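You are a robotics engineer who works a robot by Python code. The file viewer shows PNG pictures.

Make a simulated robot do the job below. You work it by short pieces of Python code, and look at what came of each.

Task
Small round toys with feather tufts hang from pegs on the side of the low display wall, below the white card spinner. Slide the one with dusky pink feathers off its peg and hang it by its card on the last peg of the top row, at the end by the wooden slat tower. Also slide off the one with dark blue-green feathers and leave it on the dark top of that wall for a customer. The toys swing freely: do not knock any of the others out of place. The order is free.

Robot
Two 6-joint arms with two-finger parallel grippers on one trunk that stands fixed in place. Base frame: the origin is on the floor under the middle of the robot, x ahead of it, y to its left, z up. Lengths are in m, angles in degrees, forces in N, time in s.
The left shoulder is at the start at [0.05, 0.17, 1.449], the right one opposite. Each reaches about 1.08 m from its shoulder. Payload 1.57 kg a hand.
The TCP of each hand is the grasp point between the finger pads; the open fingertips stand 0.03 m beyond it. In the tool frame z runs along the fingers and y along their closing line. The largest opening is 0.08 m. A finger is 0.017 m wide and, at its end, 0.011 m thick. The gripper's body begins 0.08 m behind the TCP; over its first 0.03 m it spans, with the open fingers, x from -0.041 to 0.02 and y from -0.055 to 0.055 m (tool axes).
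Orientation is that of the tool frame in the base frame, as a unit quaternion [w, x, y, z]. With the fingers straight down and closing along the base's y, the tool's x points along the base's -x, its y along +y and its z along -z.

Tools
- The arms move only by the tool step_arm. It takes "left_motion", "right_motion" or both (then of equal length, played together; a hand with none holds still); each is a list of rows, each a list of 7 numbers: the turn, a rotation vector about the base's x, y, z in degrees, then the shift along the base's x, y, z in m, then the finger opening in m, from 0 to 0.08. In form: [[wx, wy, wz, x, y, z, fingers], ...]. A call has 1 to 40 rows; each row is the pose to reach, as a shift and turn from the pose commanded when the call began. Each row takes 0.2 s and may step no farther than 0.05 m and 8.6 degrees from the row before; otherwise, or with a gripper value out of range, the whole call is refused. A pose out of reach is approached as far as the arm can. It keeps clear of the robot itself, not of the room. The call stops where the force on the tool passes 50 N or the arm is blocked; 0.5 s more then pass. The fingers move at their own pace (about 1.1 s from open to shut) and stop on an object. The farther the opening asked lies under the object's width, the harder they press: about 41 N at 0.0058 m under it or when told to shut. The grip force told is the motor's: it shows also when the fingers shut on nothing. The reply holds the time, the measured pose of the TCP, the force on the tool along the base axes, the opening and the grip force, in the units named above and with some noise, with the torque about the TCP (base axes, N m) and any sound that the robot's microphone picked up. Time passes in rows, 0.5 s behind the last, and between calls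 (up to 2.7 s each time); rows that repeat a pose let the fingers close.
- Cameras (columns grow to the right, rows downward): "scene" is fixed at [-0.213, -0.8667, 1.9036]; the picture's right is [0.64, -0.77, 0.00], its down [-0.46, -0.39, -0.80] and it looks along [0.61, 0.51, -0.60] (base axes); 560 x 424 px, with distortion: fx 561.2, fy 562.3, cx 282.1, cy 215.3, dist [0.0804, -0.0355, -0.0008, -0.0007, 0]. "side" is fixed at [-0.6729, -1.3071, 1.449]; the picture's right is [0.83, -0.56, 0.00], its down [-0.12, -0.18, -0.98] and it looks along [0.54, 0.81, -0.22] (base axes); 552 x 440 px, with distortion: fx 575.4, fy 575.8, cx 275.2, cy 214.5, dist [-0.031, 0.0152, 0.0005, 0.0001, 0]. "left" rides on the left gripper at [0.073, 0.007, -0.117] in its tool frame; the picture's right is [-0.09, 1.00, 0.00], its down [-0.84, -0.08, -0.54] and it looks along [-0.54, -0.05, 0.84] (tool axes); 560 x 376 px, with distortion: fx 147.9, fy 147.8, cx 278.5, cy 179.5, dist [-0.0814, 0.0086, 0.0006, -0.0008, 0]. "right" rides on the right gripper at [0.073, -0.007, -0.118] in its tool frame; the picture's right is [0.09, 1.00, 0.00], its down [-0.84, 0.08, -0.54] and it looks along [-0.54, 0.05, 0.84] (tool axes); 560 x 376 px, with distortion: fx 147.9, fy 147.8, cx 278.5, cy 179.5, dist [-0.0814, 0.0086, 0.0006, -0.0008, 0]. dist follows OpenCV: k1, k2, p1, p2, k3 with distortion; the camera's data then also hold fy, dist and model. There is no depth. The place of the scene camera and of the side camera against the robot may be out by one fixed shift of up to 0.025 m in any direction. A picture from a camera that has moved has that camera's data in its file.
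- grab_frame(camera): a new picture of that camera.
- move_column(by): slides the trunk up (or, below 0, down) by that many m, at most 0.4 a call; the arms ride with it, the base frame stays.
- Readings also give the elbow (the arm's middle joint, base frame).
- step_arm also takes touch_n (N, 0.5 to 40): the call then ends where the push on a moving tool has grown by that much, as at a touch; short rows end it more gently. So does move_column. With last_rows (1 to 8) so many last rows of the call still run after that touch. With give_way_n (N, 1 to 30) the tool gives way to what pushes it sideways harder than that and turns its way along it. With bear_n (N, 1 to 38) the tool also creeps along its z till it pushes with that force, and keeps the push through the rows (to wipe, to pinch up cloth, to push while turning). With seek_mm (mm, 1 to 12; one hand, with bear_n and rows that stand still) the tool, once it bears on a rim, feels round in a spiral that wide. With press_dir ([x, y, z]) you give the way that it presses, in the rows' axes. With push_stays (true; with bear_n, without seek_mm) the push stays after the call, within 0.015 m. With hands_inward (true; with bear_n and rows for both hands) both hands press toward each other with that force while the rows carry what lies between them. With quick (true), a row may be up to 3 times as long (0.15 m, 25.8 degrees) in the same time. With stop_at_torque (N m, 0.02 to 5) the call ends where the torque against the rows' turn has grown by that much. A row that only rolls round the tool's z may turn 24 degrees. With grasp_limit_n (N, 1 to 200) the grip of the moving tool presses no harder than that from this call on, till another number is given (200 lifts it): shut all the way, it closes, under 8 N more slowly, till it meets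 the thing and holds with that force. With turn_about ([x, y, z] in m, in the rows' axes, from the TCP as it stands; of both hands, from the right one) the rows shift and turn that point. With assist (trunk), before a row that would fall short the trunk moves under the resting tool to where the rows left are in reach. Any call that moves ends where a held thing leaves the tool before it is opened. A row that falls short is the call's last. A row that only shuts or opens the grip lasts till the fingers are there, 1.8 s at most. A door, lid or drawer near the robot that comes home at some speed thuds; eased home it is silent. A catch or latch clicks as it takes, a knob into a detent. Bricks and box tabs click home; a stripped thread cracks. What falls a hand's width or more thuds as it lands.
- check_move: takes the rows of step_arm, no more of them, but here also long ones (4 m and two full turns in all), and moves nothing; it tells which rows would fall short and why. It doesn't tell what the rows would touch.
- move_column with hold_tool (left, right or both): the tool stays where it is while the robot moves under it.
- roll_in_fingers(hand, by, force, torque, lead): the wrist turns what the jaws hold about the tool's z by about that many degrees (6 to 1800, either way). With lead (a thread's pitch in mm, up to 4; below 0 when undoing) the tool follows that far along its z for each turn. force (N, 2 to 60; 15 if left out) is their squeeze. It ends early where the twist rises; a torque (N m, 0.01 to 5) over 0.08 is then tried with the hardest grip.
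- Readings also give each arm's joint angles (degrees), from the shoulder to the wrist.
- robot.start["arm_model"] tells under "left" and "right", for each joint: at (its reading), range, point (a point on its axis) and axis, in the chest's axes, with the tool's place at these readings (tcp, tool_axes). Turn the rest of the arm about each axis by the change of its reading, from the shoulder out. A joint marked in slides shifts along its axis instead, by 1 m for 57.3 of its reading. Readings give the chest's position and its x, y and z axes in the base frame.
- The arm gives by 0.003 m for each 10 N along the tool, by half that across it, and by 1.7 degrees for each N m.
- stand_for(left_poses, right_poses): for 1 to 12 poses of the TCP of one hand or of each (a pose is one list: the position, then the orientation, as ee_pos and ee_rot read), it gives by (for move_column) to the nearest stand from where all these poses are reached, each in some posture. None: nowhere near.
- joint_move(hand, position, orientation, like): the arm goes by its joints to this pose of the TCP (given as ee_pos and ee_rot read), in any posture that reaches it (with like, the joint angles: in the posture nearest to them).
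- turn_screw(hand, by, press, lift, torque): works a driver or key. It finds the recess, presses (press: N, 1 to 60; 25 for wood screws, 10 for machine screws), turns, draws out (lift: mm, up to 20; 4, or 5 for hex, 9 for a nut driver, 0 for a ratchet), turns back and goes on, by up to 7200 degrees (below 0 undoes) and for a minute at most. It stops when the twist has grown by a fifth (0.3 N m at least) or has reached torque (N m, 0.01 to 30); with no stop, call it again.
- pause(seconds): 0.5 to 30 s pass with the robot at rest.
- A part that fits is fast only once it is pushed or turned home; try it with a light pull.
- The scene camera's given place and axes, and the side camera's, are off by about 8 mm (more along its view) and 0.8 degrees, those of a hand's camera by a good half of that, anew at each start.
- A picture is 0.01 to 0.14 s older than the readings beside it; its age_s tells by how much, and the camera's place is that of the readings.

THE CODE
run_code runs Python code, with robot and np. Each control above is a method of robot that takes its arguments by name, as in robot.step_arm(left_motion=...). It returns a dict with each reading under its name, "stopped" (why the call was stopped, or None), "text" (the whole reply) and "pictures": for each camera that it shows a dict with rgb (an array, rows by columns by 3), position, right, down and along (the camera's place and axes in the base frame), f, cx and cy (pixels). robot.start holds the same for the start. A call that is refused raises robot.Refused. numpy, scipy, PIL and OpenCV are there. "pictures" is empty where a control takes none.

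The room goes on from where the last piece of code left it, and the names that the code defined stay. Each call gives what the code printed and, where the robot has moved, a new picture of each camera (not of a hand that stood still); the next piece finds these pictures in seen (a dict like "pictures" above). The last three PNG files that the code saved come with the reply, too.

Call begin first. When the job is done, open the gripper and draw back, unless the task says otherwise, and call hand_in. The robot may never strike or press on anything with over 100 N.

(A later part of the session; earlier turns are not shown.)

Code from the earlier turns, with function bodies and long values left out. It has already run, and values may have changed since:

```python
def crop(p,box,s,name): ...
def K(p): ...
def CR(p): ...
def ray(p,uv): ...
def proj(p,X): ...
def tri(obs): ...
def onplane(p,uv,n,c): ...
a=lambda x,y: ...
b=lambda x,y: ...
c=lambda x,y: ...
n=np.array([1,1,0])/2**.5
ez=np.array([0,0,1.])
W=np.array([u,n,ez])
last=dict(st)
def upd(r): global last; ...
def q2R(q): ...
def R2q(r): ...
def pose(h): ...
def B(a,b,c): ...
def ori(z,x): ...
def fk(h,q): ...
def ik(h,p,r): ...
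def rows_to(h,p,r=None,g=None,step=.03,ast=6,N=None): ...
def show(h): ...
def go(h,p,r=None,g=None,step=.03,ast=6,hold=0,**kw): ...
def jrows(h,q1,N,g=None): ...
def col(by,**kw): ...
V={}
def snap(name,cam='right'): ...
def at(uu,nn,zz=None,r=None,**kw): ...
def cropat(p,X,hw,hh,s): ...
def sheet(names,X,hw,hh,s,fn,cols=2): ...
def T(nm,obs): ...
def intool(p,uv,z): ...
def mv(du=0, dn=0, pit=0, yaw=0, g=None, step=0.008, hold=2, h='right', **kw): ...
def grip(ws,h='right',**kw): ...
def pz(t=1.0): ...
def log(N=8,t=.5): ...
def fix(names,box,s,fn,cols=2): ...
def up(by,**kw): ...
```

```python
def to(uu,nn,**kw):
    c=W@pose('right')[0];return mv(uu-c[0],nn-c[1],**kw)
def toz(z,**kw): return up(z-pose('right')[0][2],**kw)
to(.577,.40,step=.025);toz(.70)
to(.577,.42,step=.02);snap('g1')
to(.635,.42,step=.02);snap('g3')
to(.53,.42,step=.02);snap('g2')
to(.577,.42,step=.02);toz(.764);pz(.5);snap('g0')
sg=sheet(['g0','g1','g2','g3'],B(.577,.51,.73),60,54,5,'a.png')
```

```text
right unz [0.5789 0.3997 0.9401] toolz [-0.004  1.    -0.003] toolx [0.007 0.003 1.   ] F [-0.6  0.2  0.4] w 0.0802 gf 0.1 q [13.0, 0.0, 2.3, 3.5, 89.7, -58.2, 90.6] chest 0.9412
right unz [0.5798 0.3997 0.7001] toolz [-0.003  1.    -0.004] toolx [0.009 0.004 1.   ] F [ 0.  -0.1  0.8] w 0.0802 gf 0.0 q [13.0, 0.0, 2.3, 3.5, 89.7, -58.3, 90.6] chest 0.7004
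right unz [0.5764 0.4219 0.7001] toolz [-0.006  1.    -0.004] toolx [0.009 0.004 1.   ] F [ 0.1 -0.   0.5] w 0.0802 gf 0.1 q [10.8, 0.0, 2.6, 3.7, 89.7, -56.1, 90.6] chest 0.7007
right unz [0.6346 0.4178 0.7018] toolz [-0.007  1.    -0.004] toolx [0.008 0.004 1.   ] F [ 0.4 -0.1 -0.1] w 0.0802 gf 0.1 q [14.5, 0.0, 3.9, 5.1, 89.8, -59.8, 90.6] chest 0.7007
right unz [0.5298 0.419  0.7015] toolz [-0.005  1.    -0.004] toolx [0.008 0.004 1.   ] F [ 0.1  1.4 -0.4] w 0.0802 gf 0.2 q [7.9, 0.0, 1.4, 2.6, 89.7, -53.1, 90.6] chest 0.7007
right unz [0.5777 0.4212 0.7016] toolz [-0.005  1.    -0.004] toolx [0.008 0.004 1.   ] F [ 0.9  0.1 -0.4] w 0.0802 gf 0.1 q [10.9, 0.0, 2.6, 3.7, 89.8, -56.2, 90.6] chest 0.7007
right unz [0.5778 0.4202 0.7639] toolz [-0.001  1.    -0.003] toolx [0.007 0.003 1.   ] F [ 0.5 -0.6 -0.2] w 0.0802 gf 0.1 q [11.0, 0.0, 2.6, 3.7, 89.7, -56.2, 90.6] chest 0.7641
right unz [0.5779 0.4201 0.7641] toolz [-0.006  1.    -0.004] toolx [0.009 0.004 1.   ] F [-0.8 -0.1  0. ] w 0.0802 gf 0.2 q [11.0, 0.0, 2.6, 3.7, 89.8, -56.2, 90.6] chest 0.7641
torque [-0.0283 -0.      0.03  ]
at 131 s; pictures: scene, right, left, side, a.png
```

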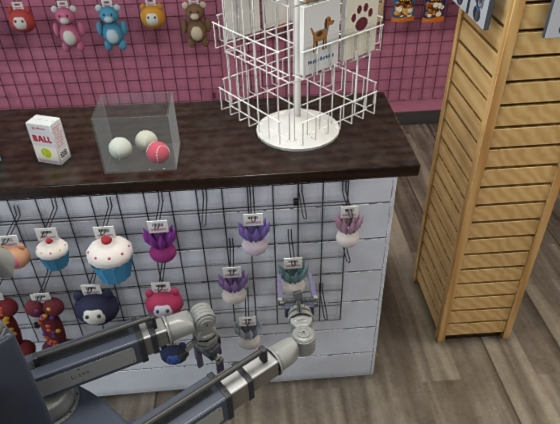

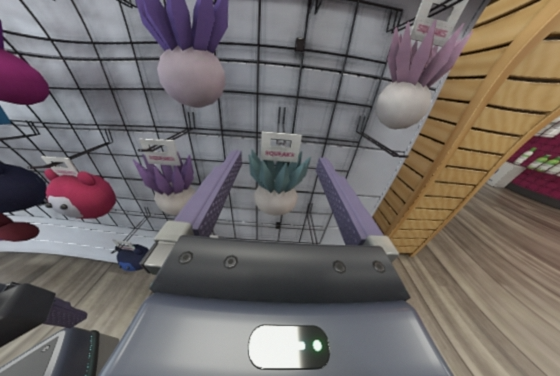

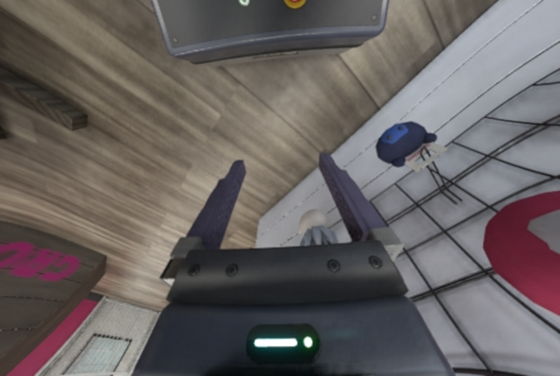

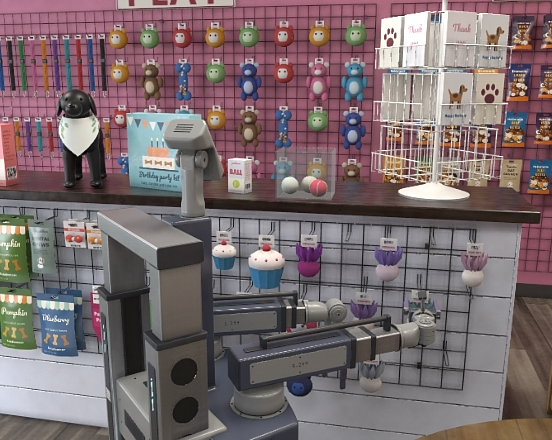

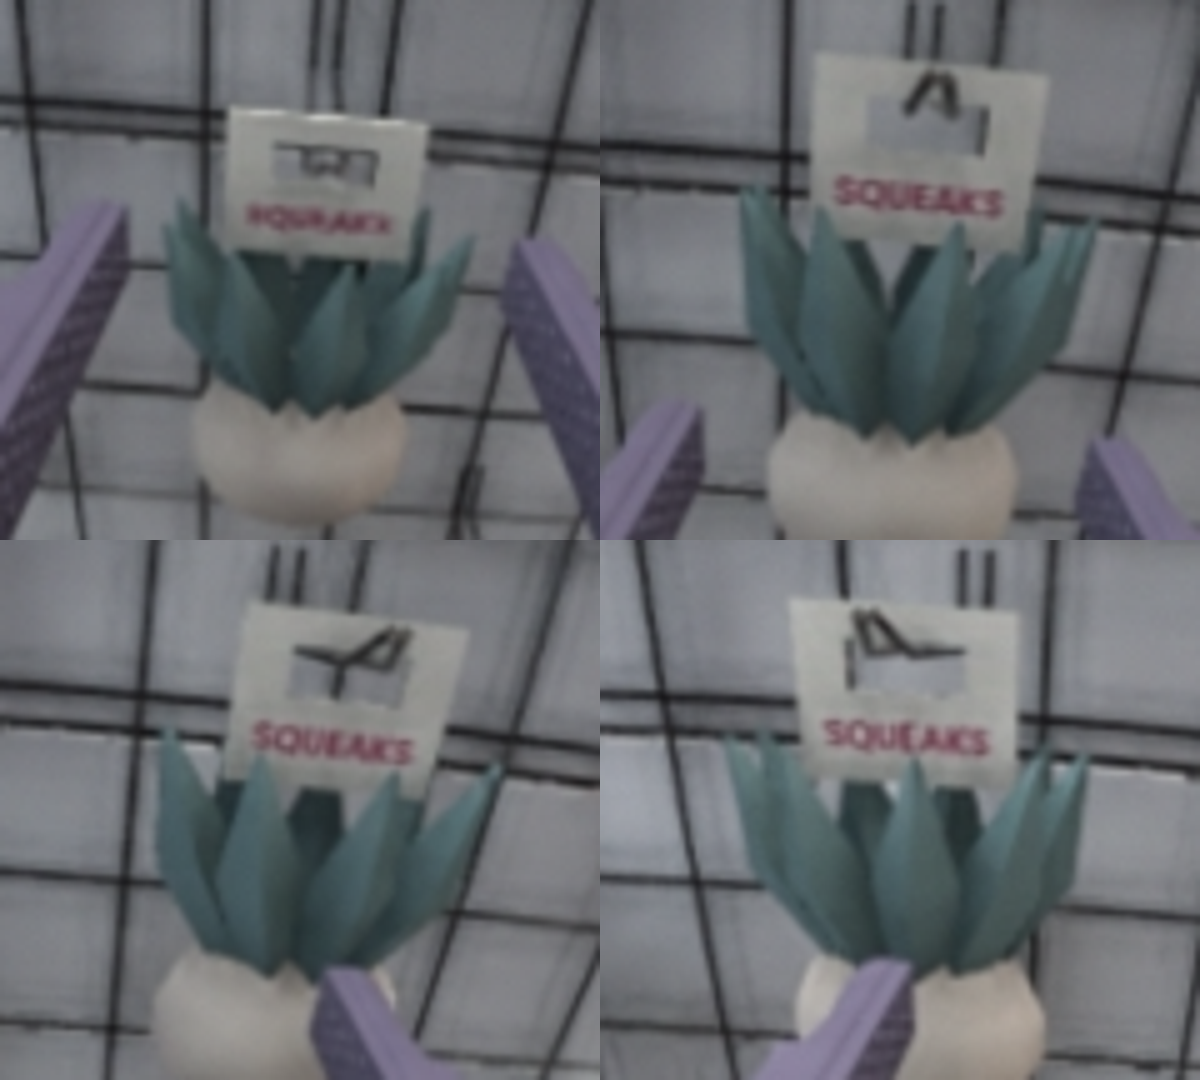

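```python
T('cTL',[sg(230,107),sg(814,53),sg(249,602),sg(789,598)])
T('cTR',[sg(431,122),sg(1050,77),sg(469,631),sg(1019,613)])
T('cBR',[sg(409,265),sg(1023,256),sg(430,800),sg(1018,794)])
T('tip',[sg(937,74),sg(400,630),sg(866,612)])
T('fF',[sg(351,264),sg(959,221),sg(397,771),sg(917,756)])
T('fR',[sg(473,236),sg(1098,217),sg(502,762),sg(1088,756)])
V['sc']=snap('sc','scene');V['si']=snap('si','side')
crop(V['sc'],(80,0,430,200),4,'a.png');crop(V['si'],(260,80,552,230),4,'b.png');crop(V['h118'],(60,0,380,190),4,'c.png')
```

```text
cTL [0.5526 0.5065 0.7799] [-0.3  0.5  1.  -0.5 -0.6 -0.3 -0.   0.4]
cTR [0.6085 0.5073 0.78  ] [-0.1  0.7  0.5 -0.6 -0.6 -0.5  0.2  0.4]
cBR [0.609  0.5046 0.7381] [ 0.3  0.   0.8 -0.4 -0.6  0.1 -0.5  0.3]
tip [0.5801 0.4732 0.7772] [ 1.  -0.4 -0.6 -0.1 -0.5  0.6]
fF [0.5886 0.479  0.7489] [-0.   0.3  0.9 -0.4 -0.6 -0.5 -0.3  0.7]
fR [0.6266 0.5055 0.7494] [ 0.3 -0.3  0.7 -0.2 -0.4  0.6 -0.5 -0.1]
at 131 s; pictures: a.png, b.png, c.png
```

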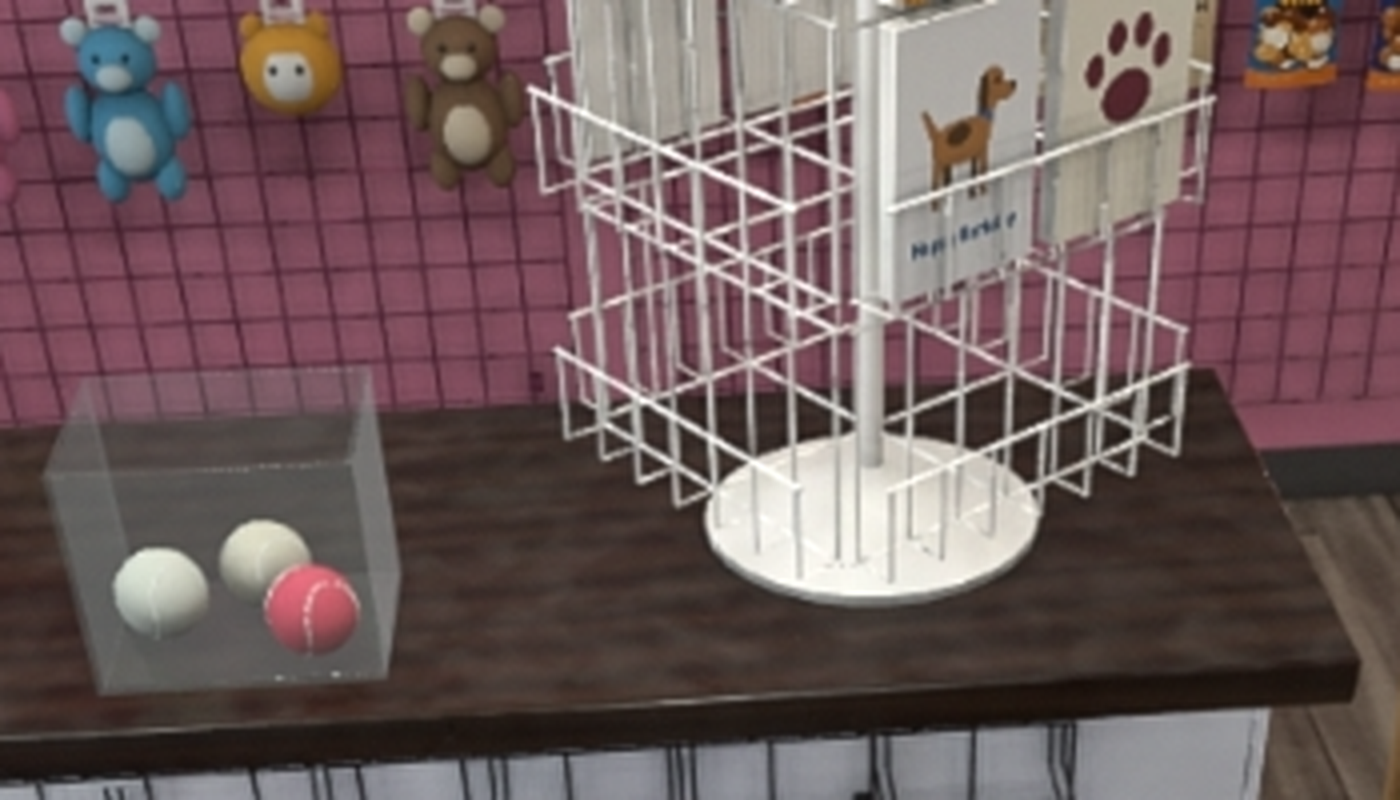

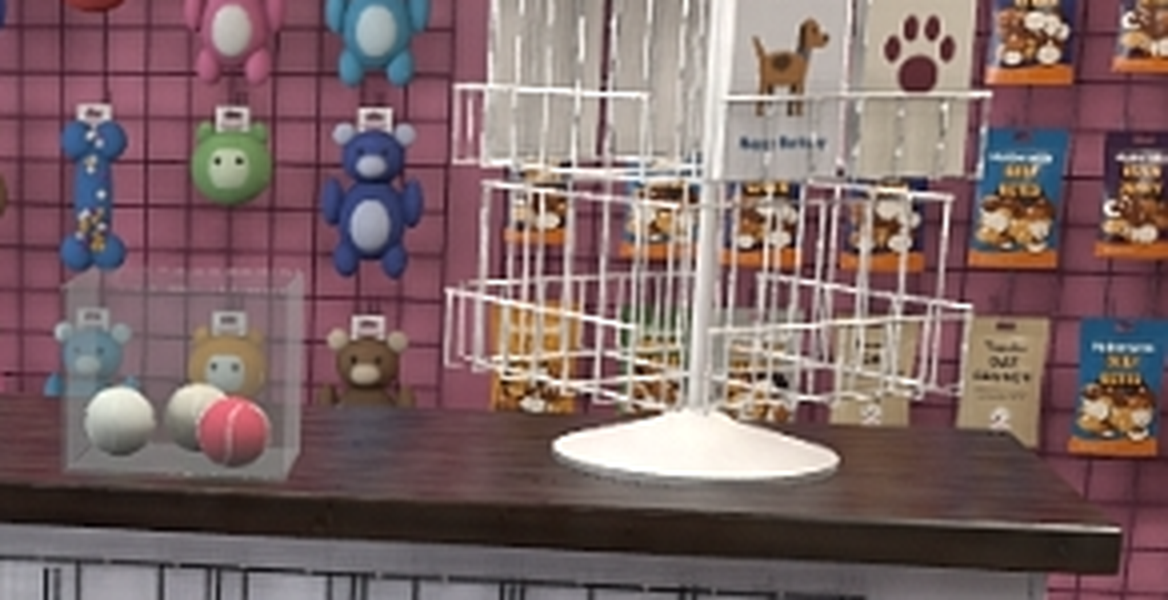

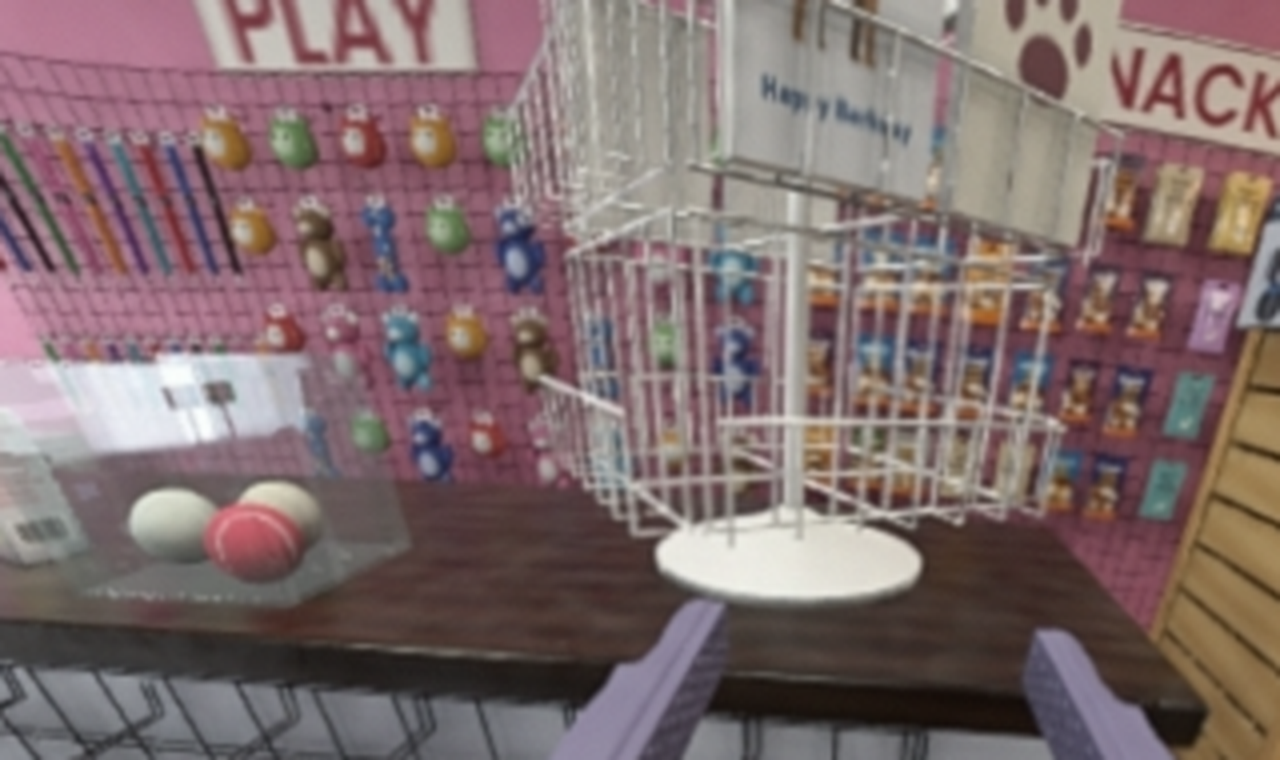

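```python
a=lambda x,y:(V['sc'],np.array([80+x/4-.375,0+y/4-.375]))
b=lambda x,y:(V['si'],np.array([260+x/4-.375,80+y/4-.375]))
c=lambda x,y:(V['h118'],np.array([60+x/4-.375,0+y/4-.375]))
for nm,o in dict(spLeftLow=[a(556,349),c(541,377),b(446,291)],spFrontL=[a(800,490),c(622,413),b(640,322)],spFrontR=[a(890,493),c(722,422)],spRight=[a(1190,366),c(1063,426),b(972,307)],spLeftUp=[a(529,89),c(510,112),b(455,86)],
  boxFR=[a(387,678),c(297,606),b(286,478)],boxBR=[a(401,577),c(410,545),b(299,455)],boxBRtop=[a(369,369),c(378,368),b(302,271)],red=[a(312,608),c(256,542),b(234,430)],corner=[a(1359,662),c(1205,710),b(1120,529)]).items():
    T(nm,o);T('   ',o[:2])
to(.5795,.45,step=.015);to(.5795,.501,touch_n=4);snap('g5')
fix(['k5','g5'],(225,130,335,240),6,'a.png')
```

```text
spLeftLow [0.4015 0.7878 1.2082] [-3.6  0.5  0.2  1.2  4.4 -1.6]
    [0.4115 0.7719 1.2151] [-0.4  0.5  0.5 -0.6]
spFrontL [0.5629 0.551  1.2114] [-3.1  0.5  0.2  0.6  3.5 -1.3]
    [0.5681 0.5408 1.2151] [-0.7  1.   0.7 -0.7]
spFrontR [0.6235 0.5282 1.2159] [-1.5  1.4  1.2 -0.9]
    [0.6235 0.5282 1.2159] [-1.5  1.4  1.2 -0.9]
spRight [0.8533 0.7187 1.2105] [-4.6 -0.2  2.1  1.2  3.  -1. ]
    [0.8582 0.7217 1.2108] [-3.1 -0.8  3.3  1.2]
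spLeftUp [0.4015 0.787  1.396 ] [-2.2 -0.  -0.9  1.3  4.  -1.3]
    [0.4077 0.7813 1.3978] [ 0. -0. -0.  0.]
boxFR [0.2732 0.5978 1.0579] [-3.9 -1.   0.1  2.2  4.7 -0.7]
    [0.2859 0.5857 1.0662] [ 0.1 -1.4 -0.3  1.5]
boxBR [0.2736 0.7338 1.0584] [-4.3 -0.3  0.5  2.9  4.9 -1.9]
    [0.2896 0.7121 1.0726] [ 0.2 -1.  -0.4  1.2]
boxBRtop [0.271  0.7559 1.2161] [-3.3 -0.9 -0.6  0.4  4.9  1.4]
    [0.2813 0.7456 1.2179] [ 0.  -0.  -0.   0.1]
red [0.2235 0.6316 1.0949] [-4.  -0.5  0.2  2.1  4.9 -1.1]
    [0.2369 0.6196 1.1028] [ 0.1 -0.9 -0.3  1. ]
corner [0.9619 0.5773 1.044 ] [-4.7 -0.4  0.6  0.6  4.3 -0.2]
    [0.99   0.6172 1.0195] [-0.2 -0.9  0.1  1. ]
right unz [0.5798 0.4516 0.7637] toolz [-0.005  1.    -0.002] toolx [0.007 0.002 1.   ] F [-0.2 -0.5  0. ] w 0.0802 gf 0.0 q [8.3, 0.0, 3.2, 4.3, 89.8, -53.6, 90.5] chest 0.7641
right unz [0.5814 0.5005 0.7645] toolz [-0.004  1.    -0.003] toolx [0.007 0.003 1.   ] F [0.7 0.3 0. ] w 0.0802 gf 0.1 q [4.3, 0.0, 4.1, 5.2, 89.8, -49.6, 90.5] chest 0.7641
at 135 s; pictures: scene, right, side, a.png
```

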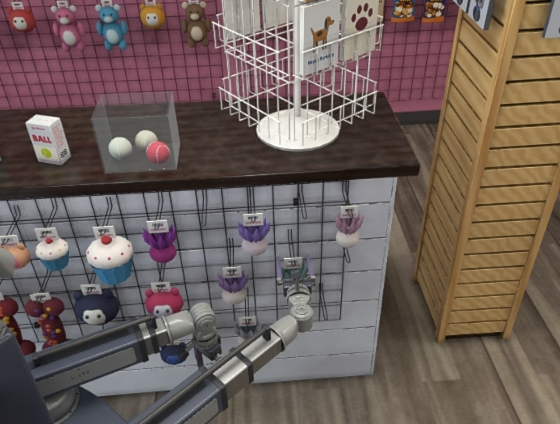

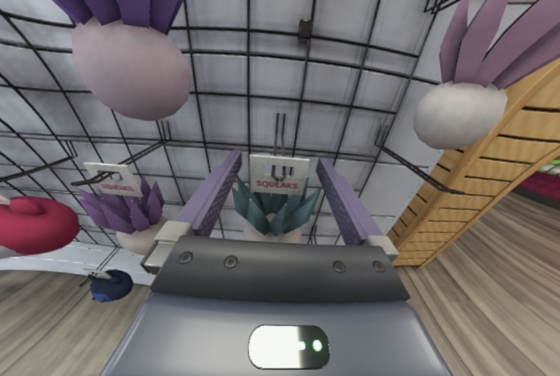

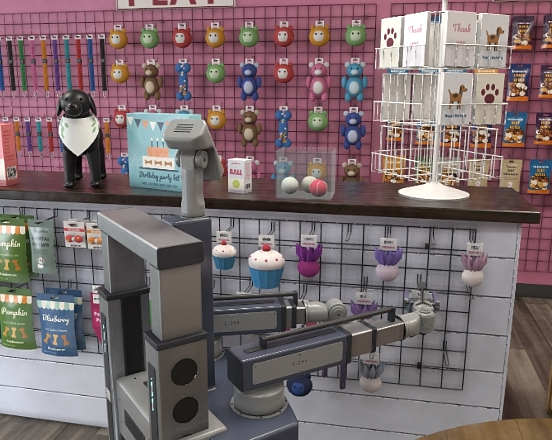

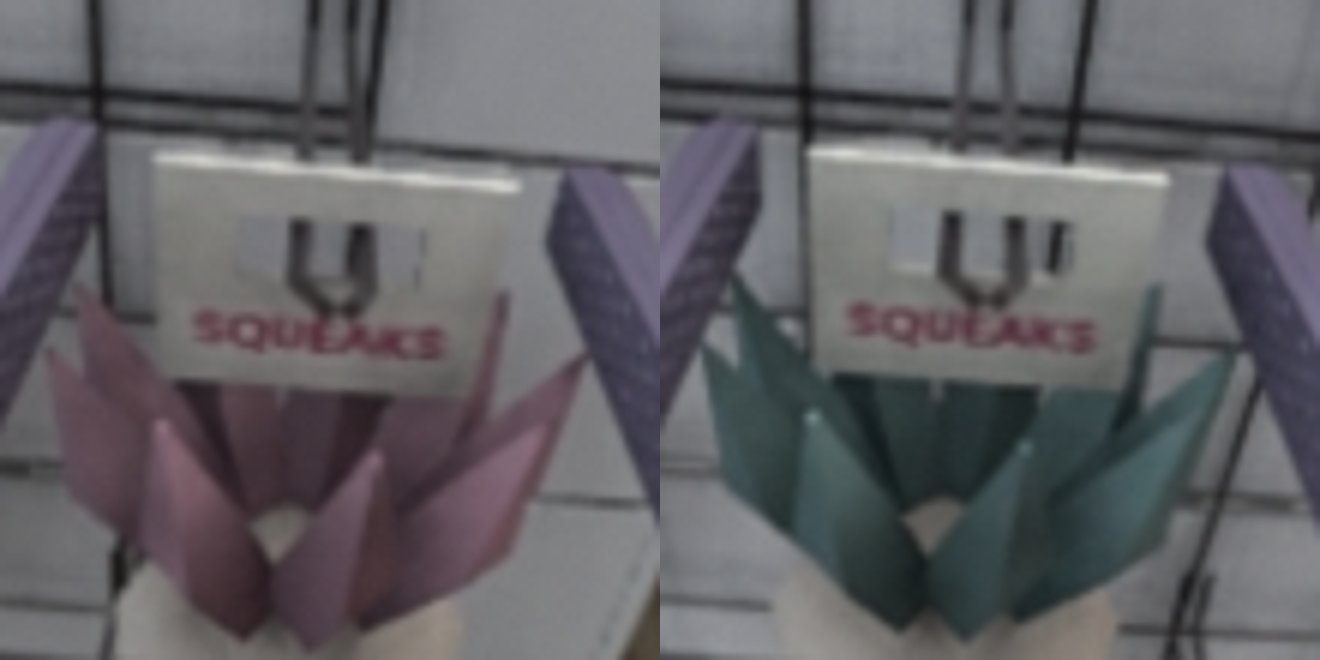

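```python
grip([.072,.066,.062],grasp_limit_n=7)
grip([0,0,0],grasp_limit_n=7)
log(10);snap('g6')
up(.004);snap('g7');log(2,1);snap('g8')
fix(['k6','g6','g7','g8'],(250,145,310,200),10,'a.png')
```

```text
right unz [0.5813 0.5006 0.7648] toolz [-0.001  1.    -0.002] toolx [0.01  0.002 1.   ] F [1.4 0.4 0.1] w 0.0629 gf 0.2 q [4.3, 0.0, 4.1, 5.2, 89.9, -49.6, 90.6] chest 0.7641
right unz [0.5782 0.5003 0.7624] toolz [-0.005  1.    -0.002] toolx [0.007 0.002 1.   ] F [0.6 0.8 2.5] w 0.0477 gf 3.6 q [4.3, 0.0, 4.0, 5.1, 89.9, -49.5, 90.4] chest 0.7641
[(138.7, 0.0463, 2.9), (139.2, 0.0449, 6.1), (139.8, 0.0432, 5.1), (140.3, 0.0423, 5.4), (140.8, 0.042, 4.1), (141.3, 0.042, 3.6), (141.8, 0.0418, 4.0), (142.3, 0.0418, 4.3), (142.8, 0.0418, 3.2), (143.3, 0.0418, 3.5)]
right unz [0.5814 0.5012 0.7673] toolz [-0.005  1.    -0.002] toolx [0.007 0.002 1.   ] F [-1.5 -0.1 -0.7] w 0.0418 gf 3.7 q [4.3, 0.0, 4.1, 5.2, 89.8, -49.6, 90.6] chest 0.7684
[(145.0, 0.0418, 3.6), (146.0, 0.0418, 3.4)]
at 146 s; pictures: scene, right, left, side, a.png
```

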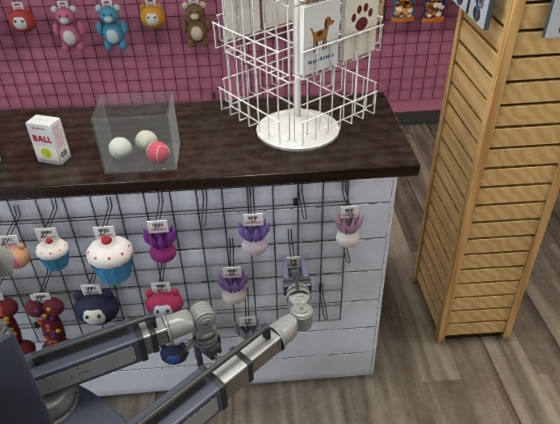

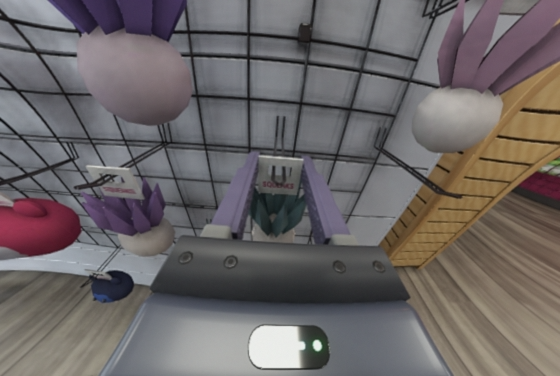

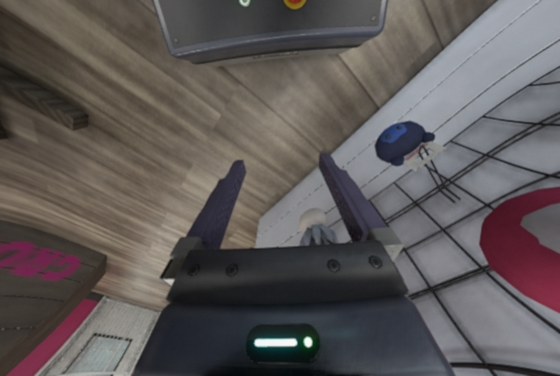

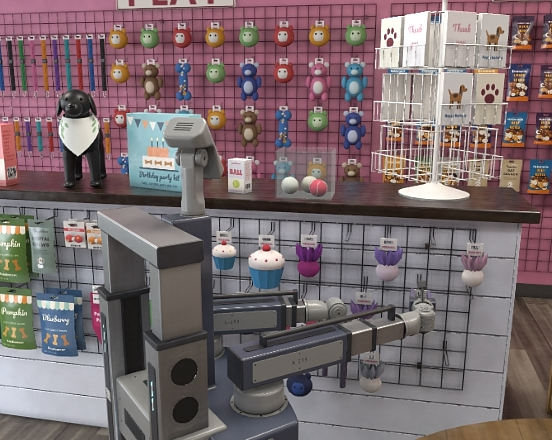

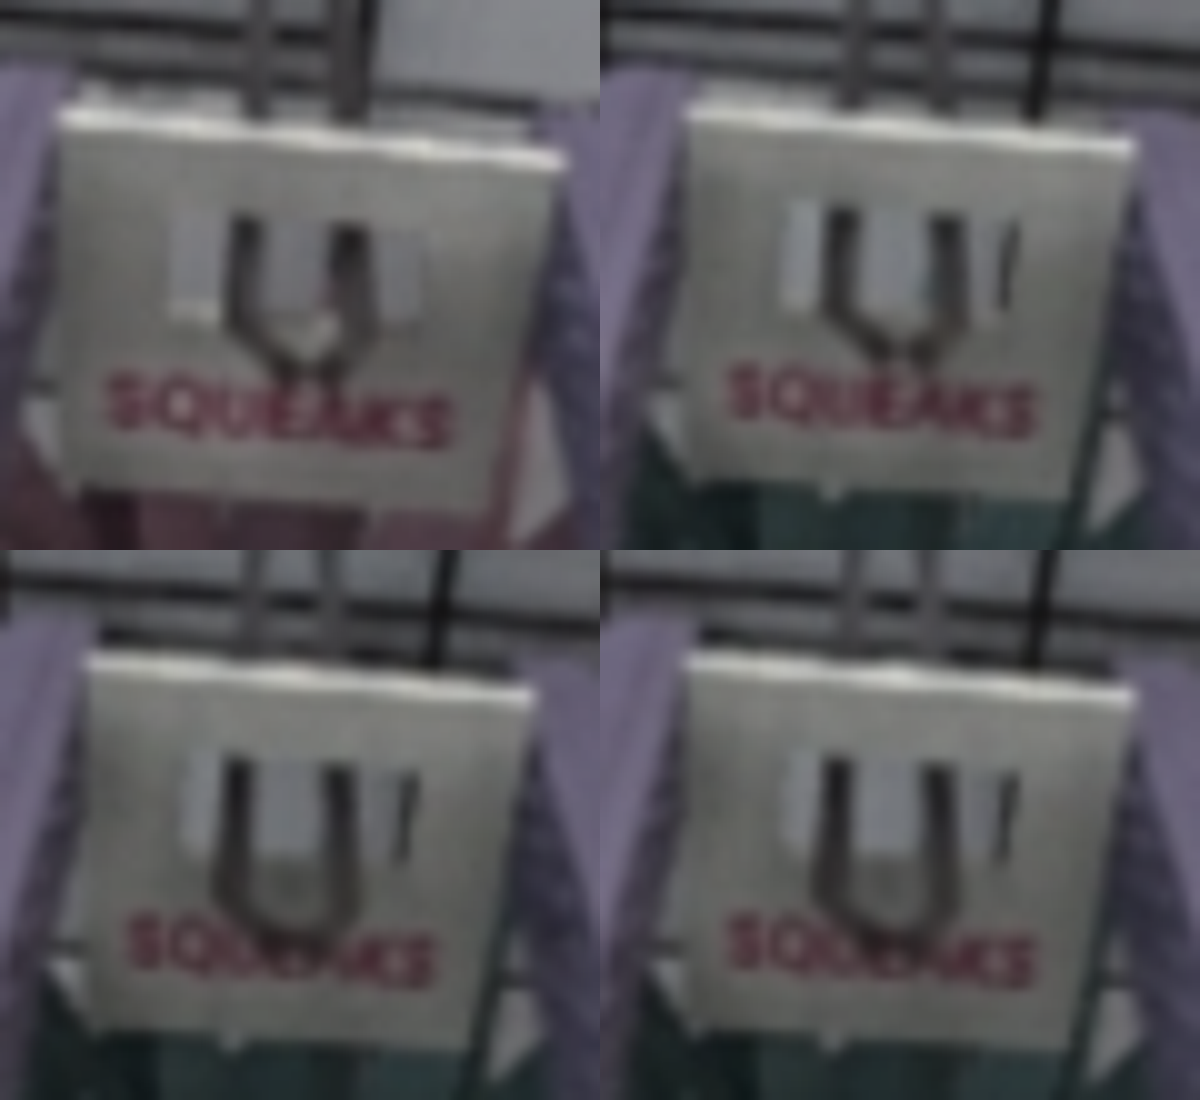

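```python
grip([0,0,0],grasp_limit_n=11)
log(14);snap('g9')
fix(['g8','g9'],(250,145,310,200),10,'a.png')
```

```text
right unz [0.581  0.5013 0.7672] toolz [-0.003  1.    -0.001] toolx [0.008 0.001 1.   ] F [ 0.3 -0.1  0.1] w 0.0387 gf 10.3 q [4.3, 0.0, 4.1, 5.2, 89.9, -49.5, 90.6] chest 0.7681
[(147.5, 0.037, 8.4), (148.0, 0.0358, 9.0), (148.5, 0.0361, 8.6), (149.1, 0.0361, 8.6), (149.6, 0.0361, 8.3), (150.1, 0.0361, 8.3), (150.6, 0.0361, 8.5), (151.1, 0.0361, 8.2), (151.6, 0.0361, 8.0), (152.1, 0.0361, 8.4), (152.6, 0.0361, 8.7), (153.1, 0.0361, 8.5), (153.6, 0.0361, 8.5), (154.2, 0.0361, 8.4)]
at 154 s; pictures: scene, right, side, a.png
```

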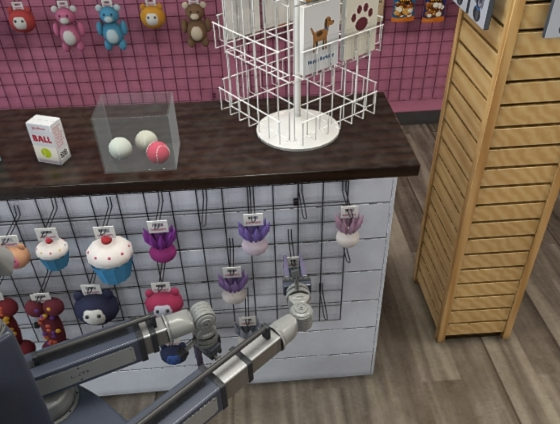

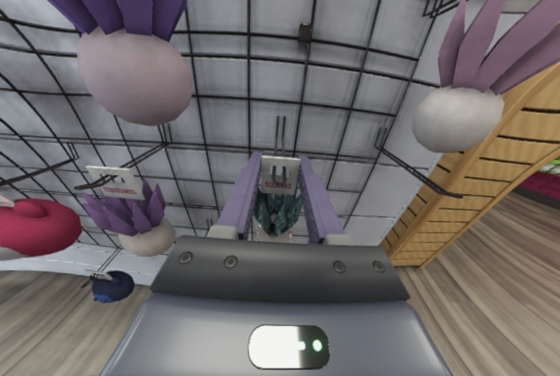

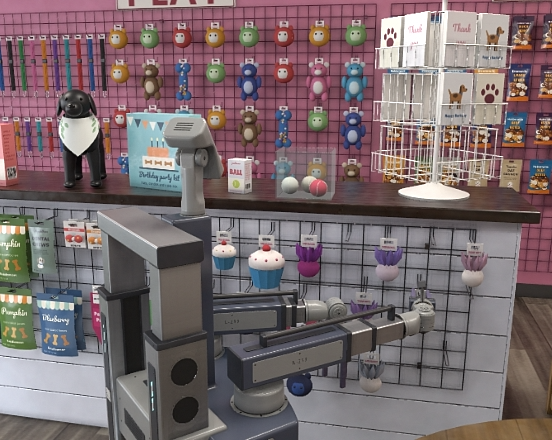

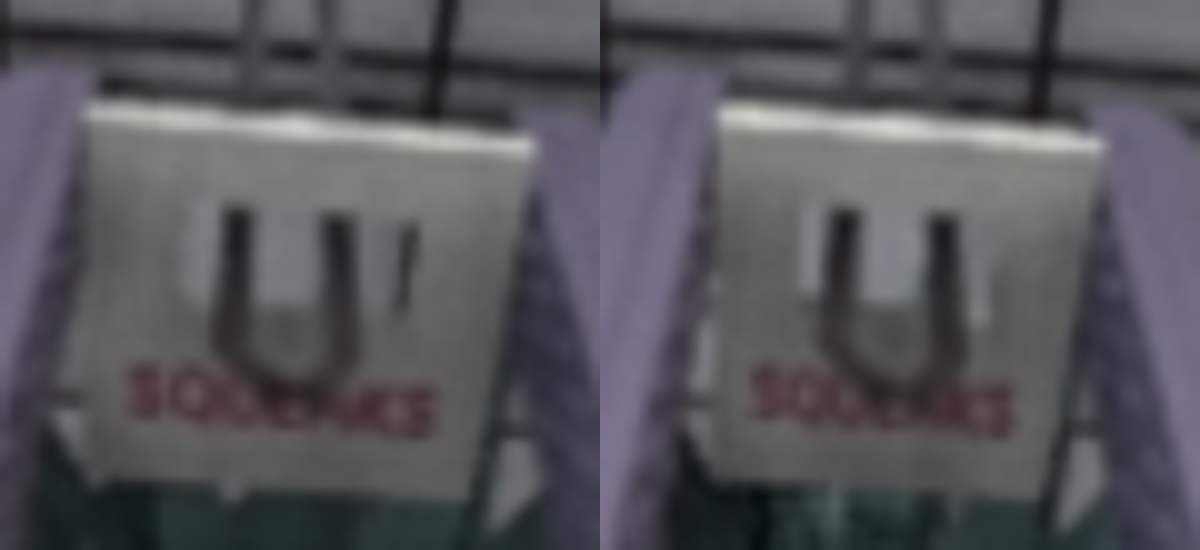

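```python
mv(0,-.014,step=.004,touch_n=3);snap('q0')
mv(0,-.004,step=.003);up(.003);snap('q1')
mv(0,-.005,step=.003);up(.003);snap('q2')
mv(0,-.005,step=.003);up(.0015);mv(0,-.005,step=.003);snap('q3')
fix(['q0','q1','q2','q3'],(250,145,310,200),10,'a.png')
```

```text
right unz [0.5808 0.4865 0.7661] toolz [-0.003  1.    -0.005] toolx [0.01  0.005 1.   ] F [-0.6 -0.3  0. ] w 0.0361 gf 8.2 q [5.4, 0.0, 3.8, 4.9, 89.6, -50.6, 90.8] chest 0.7681
right unz [0.5793 0.4822 0.7666] toolz [-0.007  1.    -0.002] toolx [0.007 0.002 1.   ] F [ 0.  -0.1 -0.1] w 0.0361 gf 8.3 q [5.7, 0.0, 3.7, 4.8, 89.8, -50.9, 90.7] chest 0.7681
right unz [0.5788 0.4815 0.7688] toolz [-0.006  1.    -0.004] toolx [0.009 0.004 1.   ] F [-0.1  0.1  0.3] w 0.0361 gf 8.9 q [5.7, 0.0, 3.7, 4.8, 89.6, -51.0, 90.8] chest 0.7707
right unz [0.579  0.4777 0.7694] toolz [-0.003  1.    -0.004] toolx [0.009 0.004 1.   ] F [-0.6  0.4 -0.3] w 0.0361 gf 8.0 q [6.1, 0.0, 3.6, 4.7, 89.7, -51.3, 90.7] chest 0.7704
right unz [0.5795 0.4777 0.7721] toolz [-0.005  1.    -0.003] toolx [0.011 0.003 1.   ] F [ 0.1  0.3 -0.3] w 0.0361 gf 8.0 q [6.1, 0.0, 3.6, 4.7, 89.7, -51.4, 90.7] chest 0.7736
right unz [0.5794 0.4733 0.7732] toolz [-0.005  1.    -0.003] toolx [0.011 0.003 1.   ] F [-0.5  0.1 -1.3] w 0.0361 gf 7.9 q [6.5, 0.0, 3.5, 4.6, 89.8, -51.7, 90.7] chest 0.7733
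right unz [0.5793 0.4733 0.7742] toolz [-0.004  1.    -0.002] toolx [0.01  0.002 1.   ] F [ 0.1 -0.6 -0.2] w 0.0361 gf 8.5 q [6.5, 0.0, 3.5, 4.6, 89.8, -51.7, 90.6] chest 0.7745
right unz [0.5787 0.468  0.7747] toolz [-0.006  1.    -0.003] toolx [0.012 0.003 1.   ] F [-0.8  0.5 -0.9] w 0.0361 gf 8.0 q [6.9, 0.0, 3.4, 4.5, 89.9, -52.1, 90.6] chest 0.7745
at 162 s; pictures: scene, right, left, side, a.png
```

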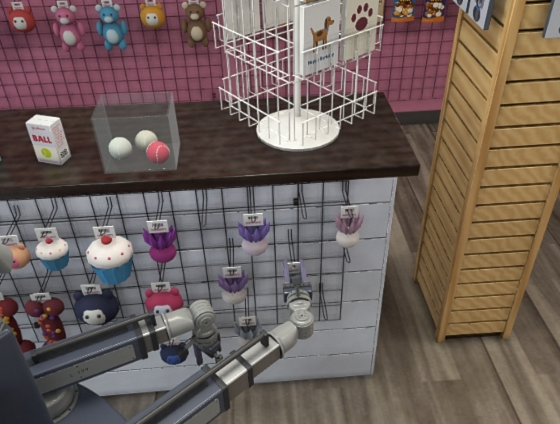

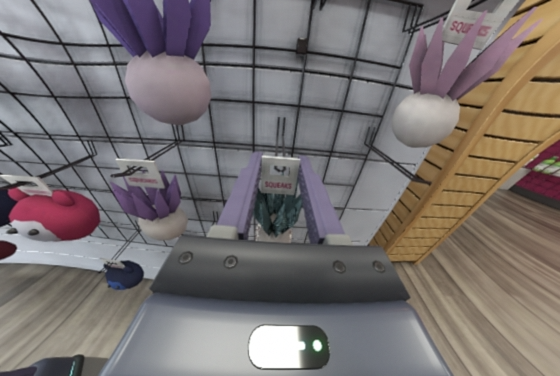

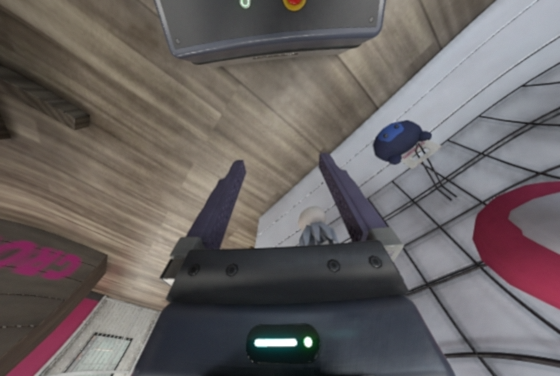

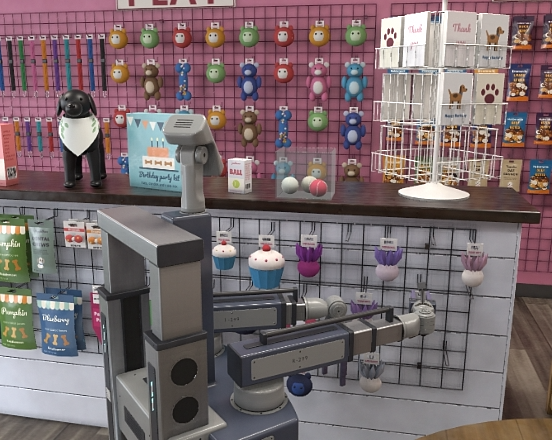

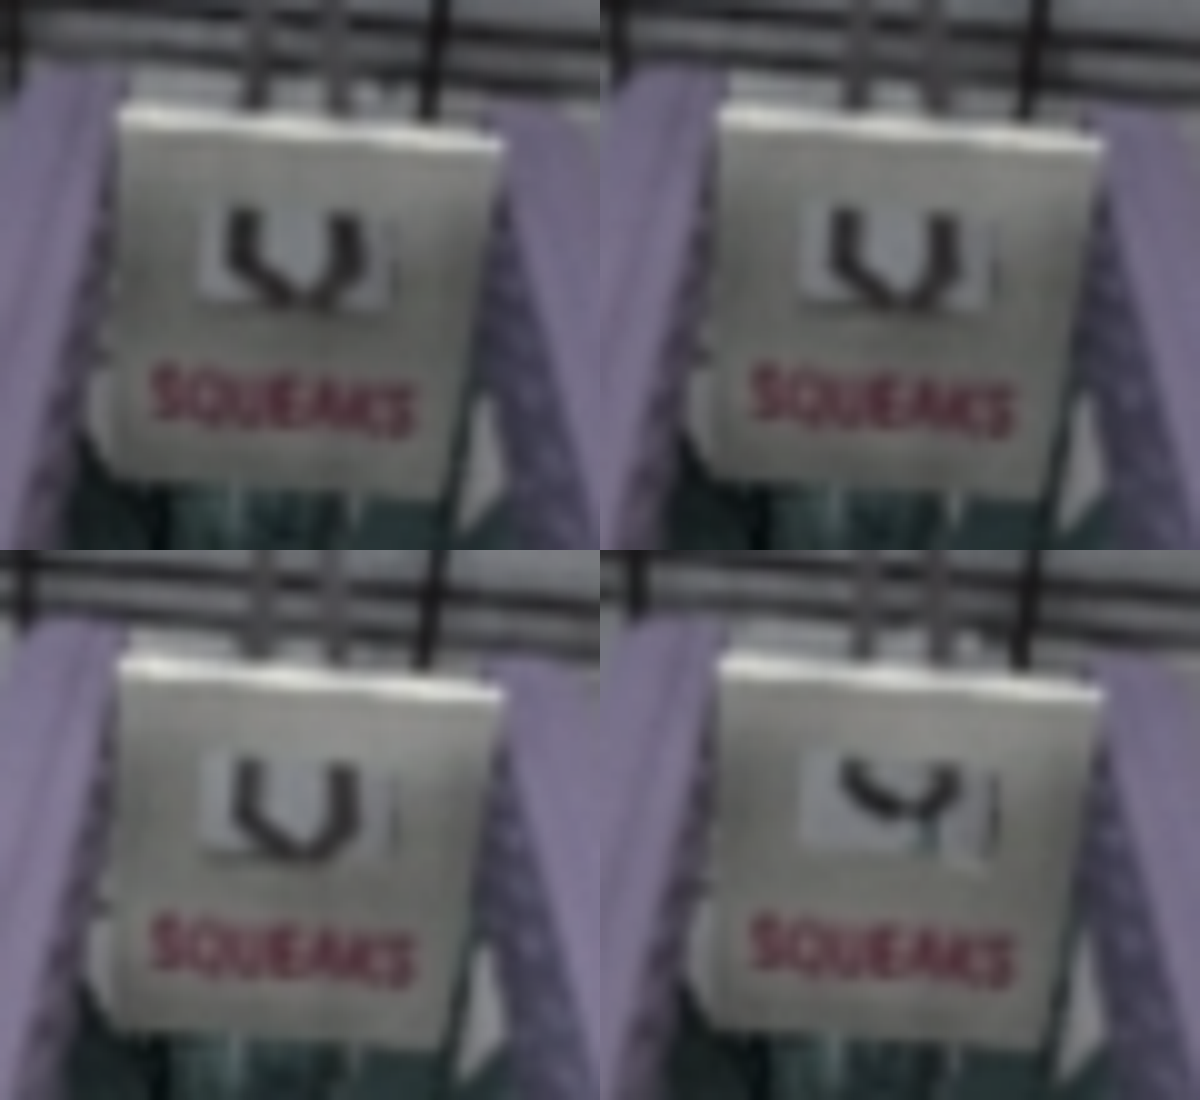

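```python
mv(0,-.02,step=.004,touch_n=3);mv(0,-.07,step=.008);snap('q4')
up(.30,touch_n=10);up(.30,touch_n=10);snap('q5');show('left')
fix(['q4','q5'],(230,135,330,245),6,'a.png')
RD=ori(-ez,-n)
print(ik('right',B(.385,.62,1.15),RD),ik('right',B(.50,.33,1.15),RD))
```

```text
right unz [0.5782 0.4465 0.7736] toolz [-0.004  1.    -0.002] toolx [0.01  0.002 1.   ] F [-0.  -0.4 -0.2] w 0.0361 gf 7.9 q [8.7, 0.0, 3.1, 4.1, 89.9, -53.9, 90.6] chest 0.7745
right unz [0.5798 0.3783 0.7738] toolz [-0.006  1.    -0.003] toolx [0.012 0.003 1.   ] F [ 0.5 -0.6 -0.8] w 0.0361 gf 8.0 q [15.3, 0.0, 2.0, 3.1, 89.8, -60.5, 90.6] chest 0.7745
right unz [0.5799 0.3771 1.0733] toolz [-0.004  1.    -0.002] toolx [0.01  0.002 1.   ] F [ 0.3 -0.1  0. ] w 0.0361 gf 7.8 q [15.3, 0.0, 2.1, 3.0, 89.9, -60.6, 90.6] chest 1.0748
right unz [0.5805 0.3768 1.3737] toolz [-0.004  1.    -0.002] toolx [0.01  0.002 1.   ] F [-0.2  0.2 -0.9] w 0.0361 gf 8.2 q [15.4, 0.0, 2.1, 3.0, 89.8, -60.6, 90.6] chest 1.3754
left unz [0.3122 0.3102 1.1544] toolz [-0.003 -0.    -1.   ] toolx [-0.707 -0.707  0.002] F [ 0.5 -0.5 -0.4] w 0.0802 gf 0.0 q [-23.7, 0.0, 0.7, 0.7, 0.0, -90.1, 23.7] chest 1.3754
[array([-26.9303,   9.8013,   0.0239, -90.0358, -18.0697,   1.3688]), array([ -26.9313,    9.7987, -179.9761,   90.0358,  161.9313,    1.3688])] [array([ -5.2865,   4.0158,   0.0094, -90.0399, -39.7135,   1.3688]), array([  -5.2879,    4.0132, -179.9905,   90.0399,  140.2879,    1.3689])]
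at 205 s; pictures: scene, right, left, side, a.png
```

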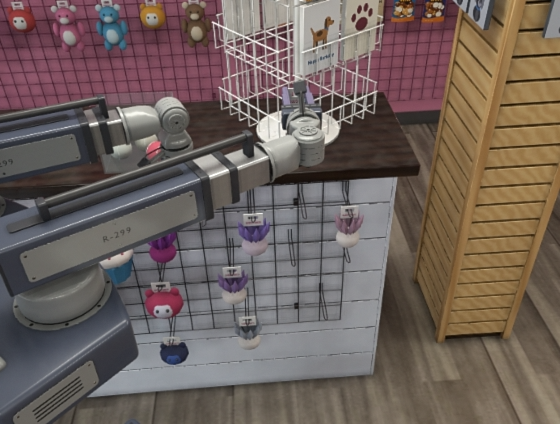

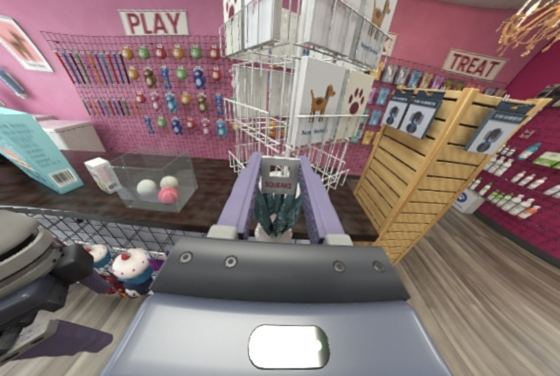

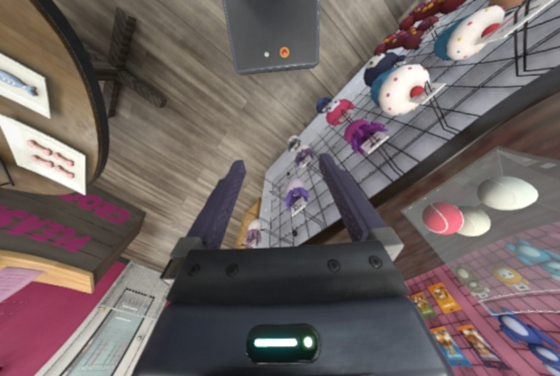

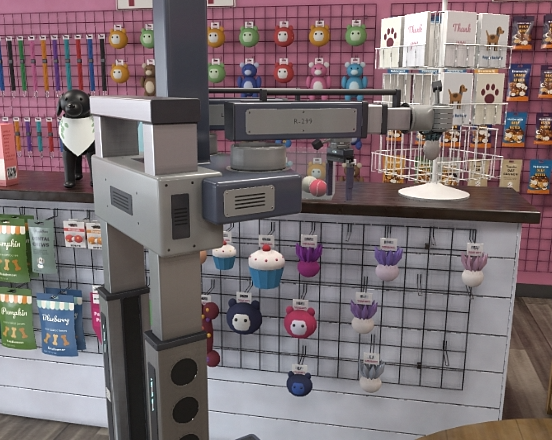

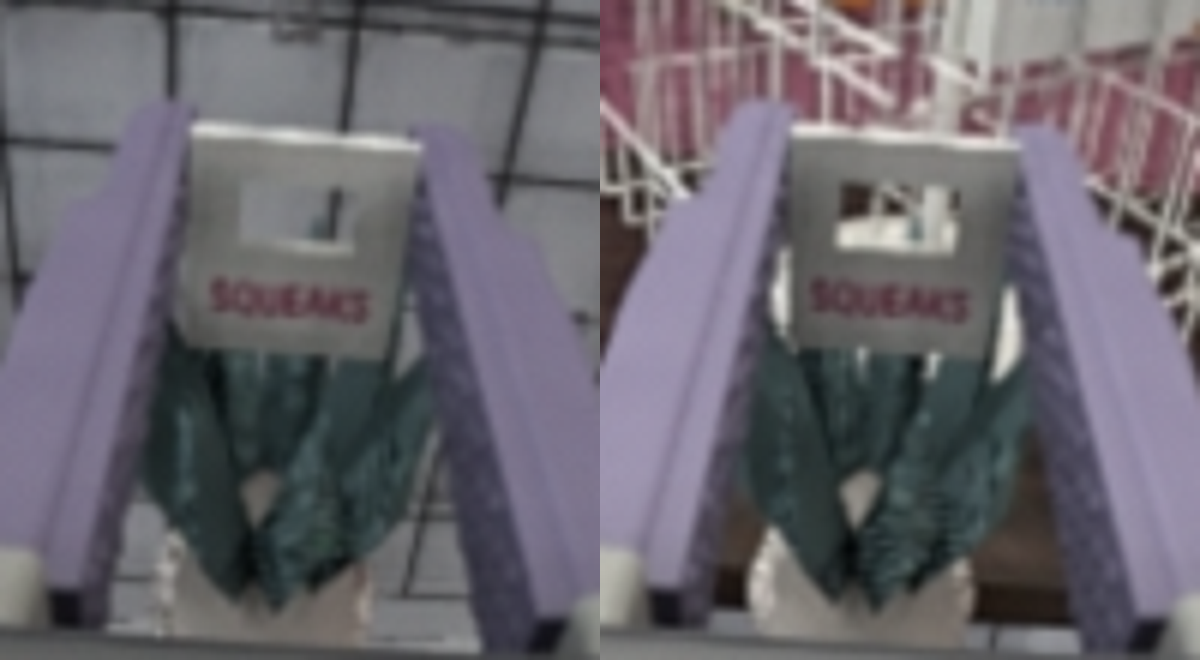

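```python
l2=jrows('left',[10,0,.7,.7,0,-90,35],14)
print(robot.check_move(left_motion=l2)['text'])
res=upd(robot.step_arm(left_motion=l2));print(res['stopped']);show('left')
q0=np.array(last['right_joint angles']);q1=np.array([12,0,2.5,3.4,0,-90,-33.])
for f in np.linspace(0,1,7):
    p,r=fk('right',q0+(q1-q0)*f);p=p+[0,0,1.375]
    print(round(f,2),W@p,'ball',W@(p+r.apply([-.105,0,.006])),'toolx',(W@r.as_matrix())[:,0],'tooly_z',r.as_matrix()[2,1].round(2),'toolz_z',r.as_matrix()[2,2].round(2))
rr=jrows('right',q0+(q1-q0)*.45,30)
print(robot.check_move(right_motion=rr)['text'])
```

```text
every row is in reach
None
left unz [0.1586 0.5042 1.1556] toolz [ 0.003 -0.003 -1.   ] toolx [-0.003 -1.     0.003] F [ 0.6  0.6 -0.5] w 0.0802 gf 0.0 q [10.1, 0.0, 0.7, 0.7, 0.2, -90.0, 34.8] chest 1.3753
0.0 [0.5794 0.376  1.3755] ball [0.5785 0.3817 1.2705] toolx [0.0082 0.0027 1.    ] tooly_z -0.01 toolz_z -0.0
0.17 [0.5615 0.3743 1.3238] ball [0.6095 0.3618 1.2311] toolx [-0.4619  0.1742  0.8697] tooly_z 0.43 toolz_z -0.24
0.33 [0.5511 0.3586 1.2721] ball [0.6363 0.3453 1.2119] toolx [-0.8185  0.1764  0.5467] tooly_z 0.69 toolz_z -0.47
0.5 [0.5485 0.3295 1.2254] ball [0.6509 0.3354 1.2022] toolx [-0.9832 -0.0147  0.182 ] tooly_z 0.71 toolz_z -0.68
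0.67 [0.5529 0.2893 1.1883] ball [0.6507 0.3278 1.1911] toolx [-0.9379 -0.3385 -0.0755] tooly_z 0.52 toolz_z -0.85
0.83 [0.5631 0.2409 1.1644] ball [0.6384 0.3138 1.173 ] toolx [-0.7215 -0.6787 -0.1367] tooly_z 0.23 toolz_z -0.96
1.0 [0.5768 0.1885 1.1561] ball [0.6195 0.2844 1.1502] toolx [-0.4067 -0.9135 -0.0006] tooly_z -0.0 toolz_z -1.0
every row is in reach
at 208 s; pictures: scene, left, side
```

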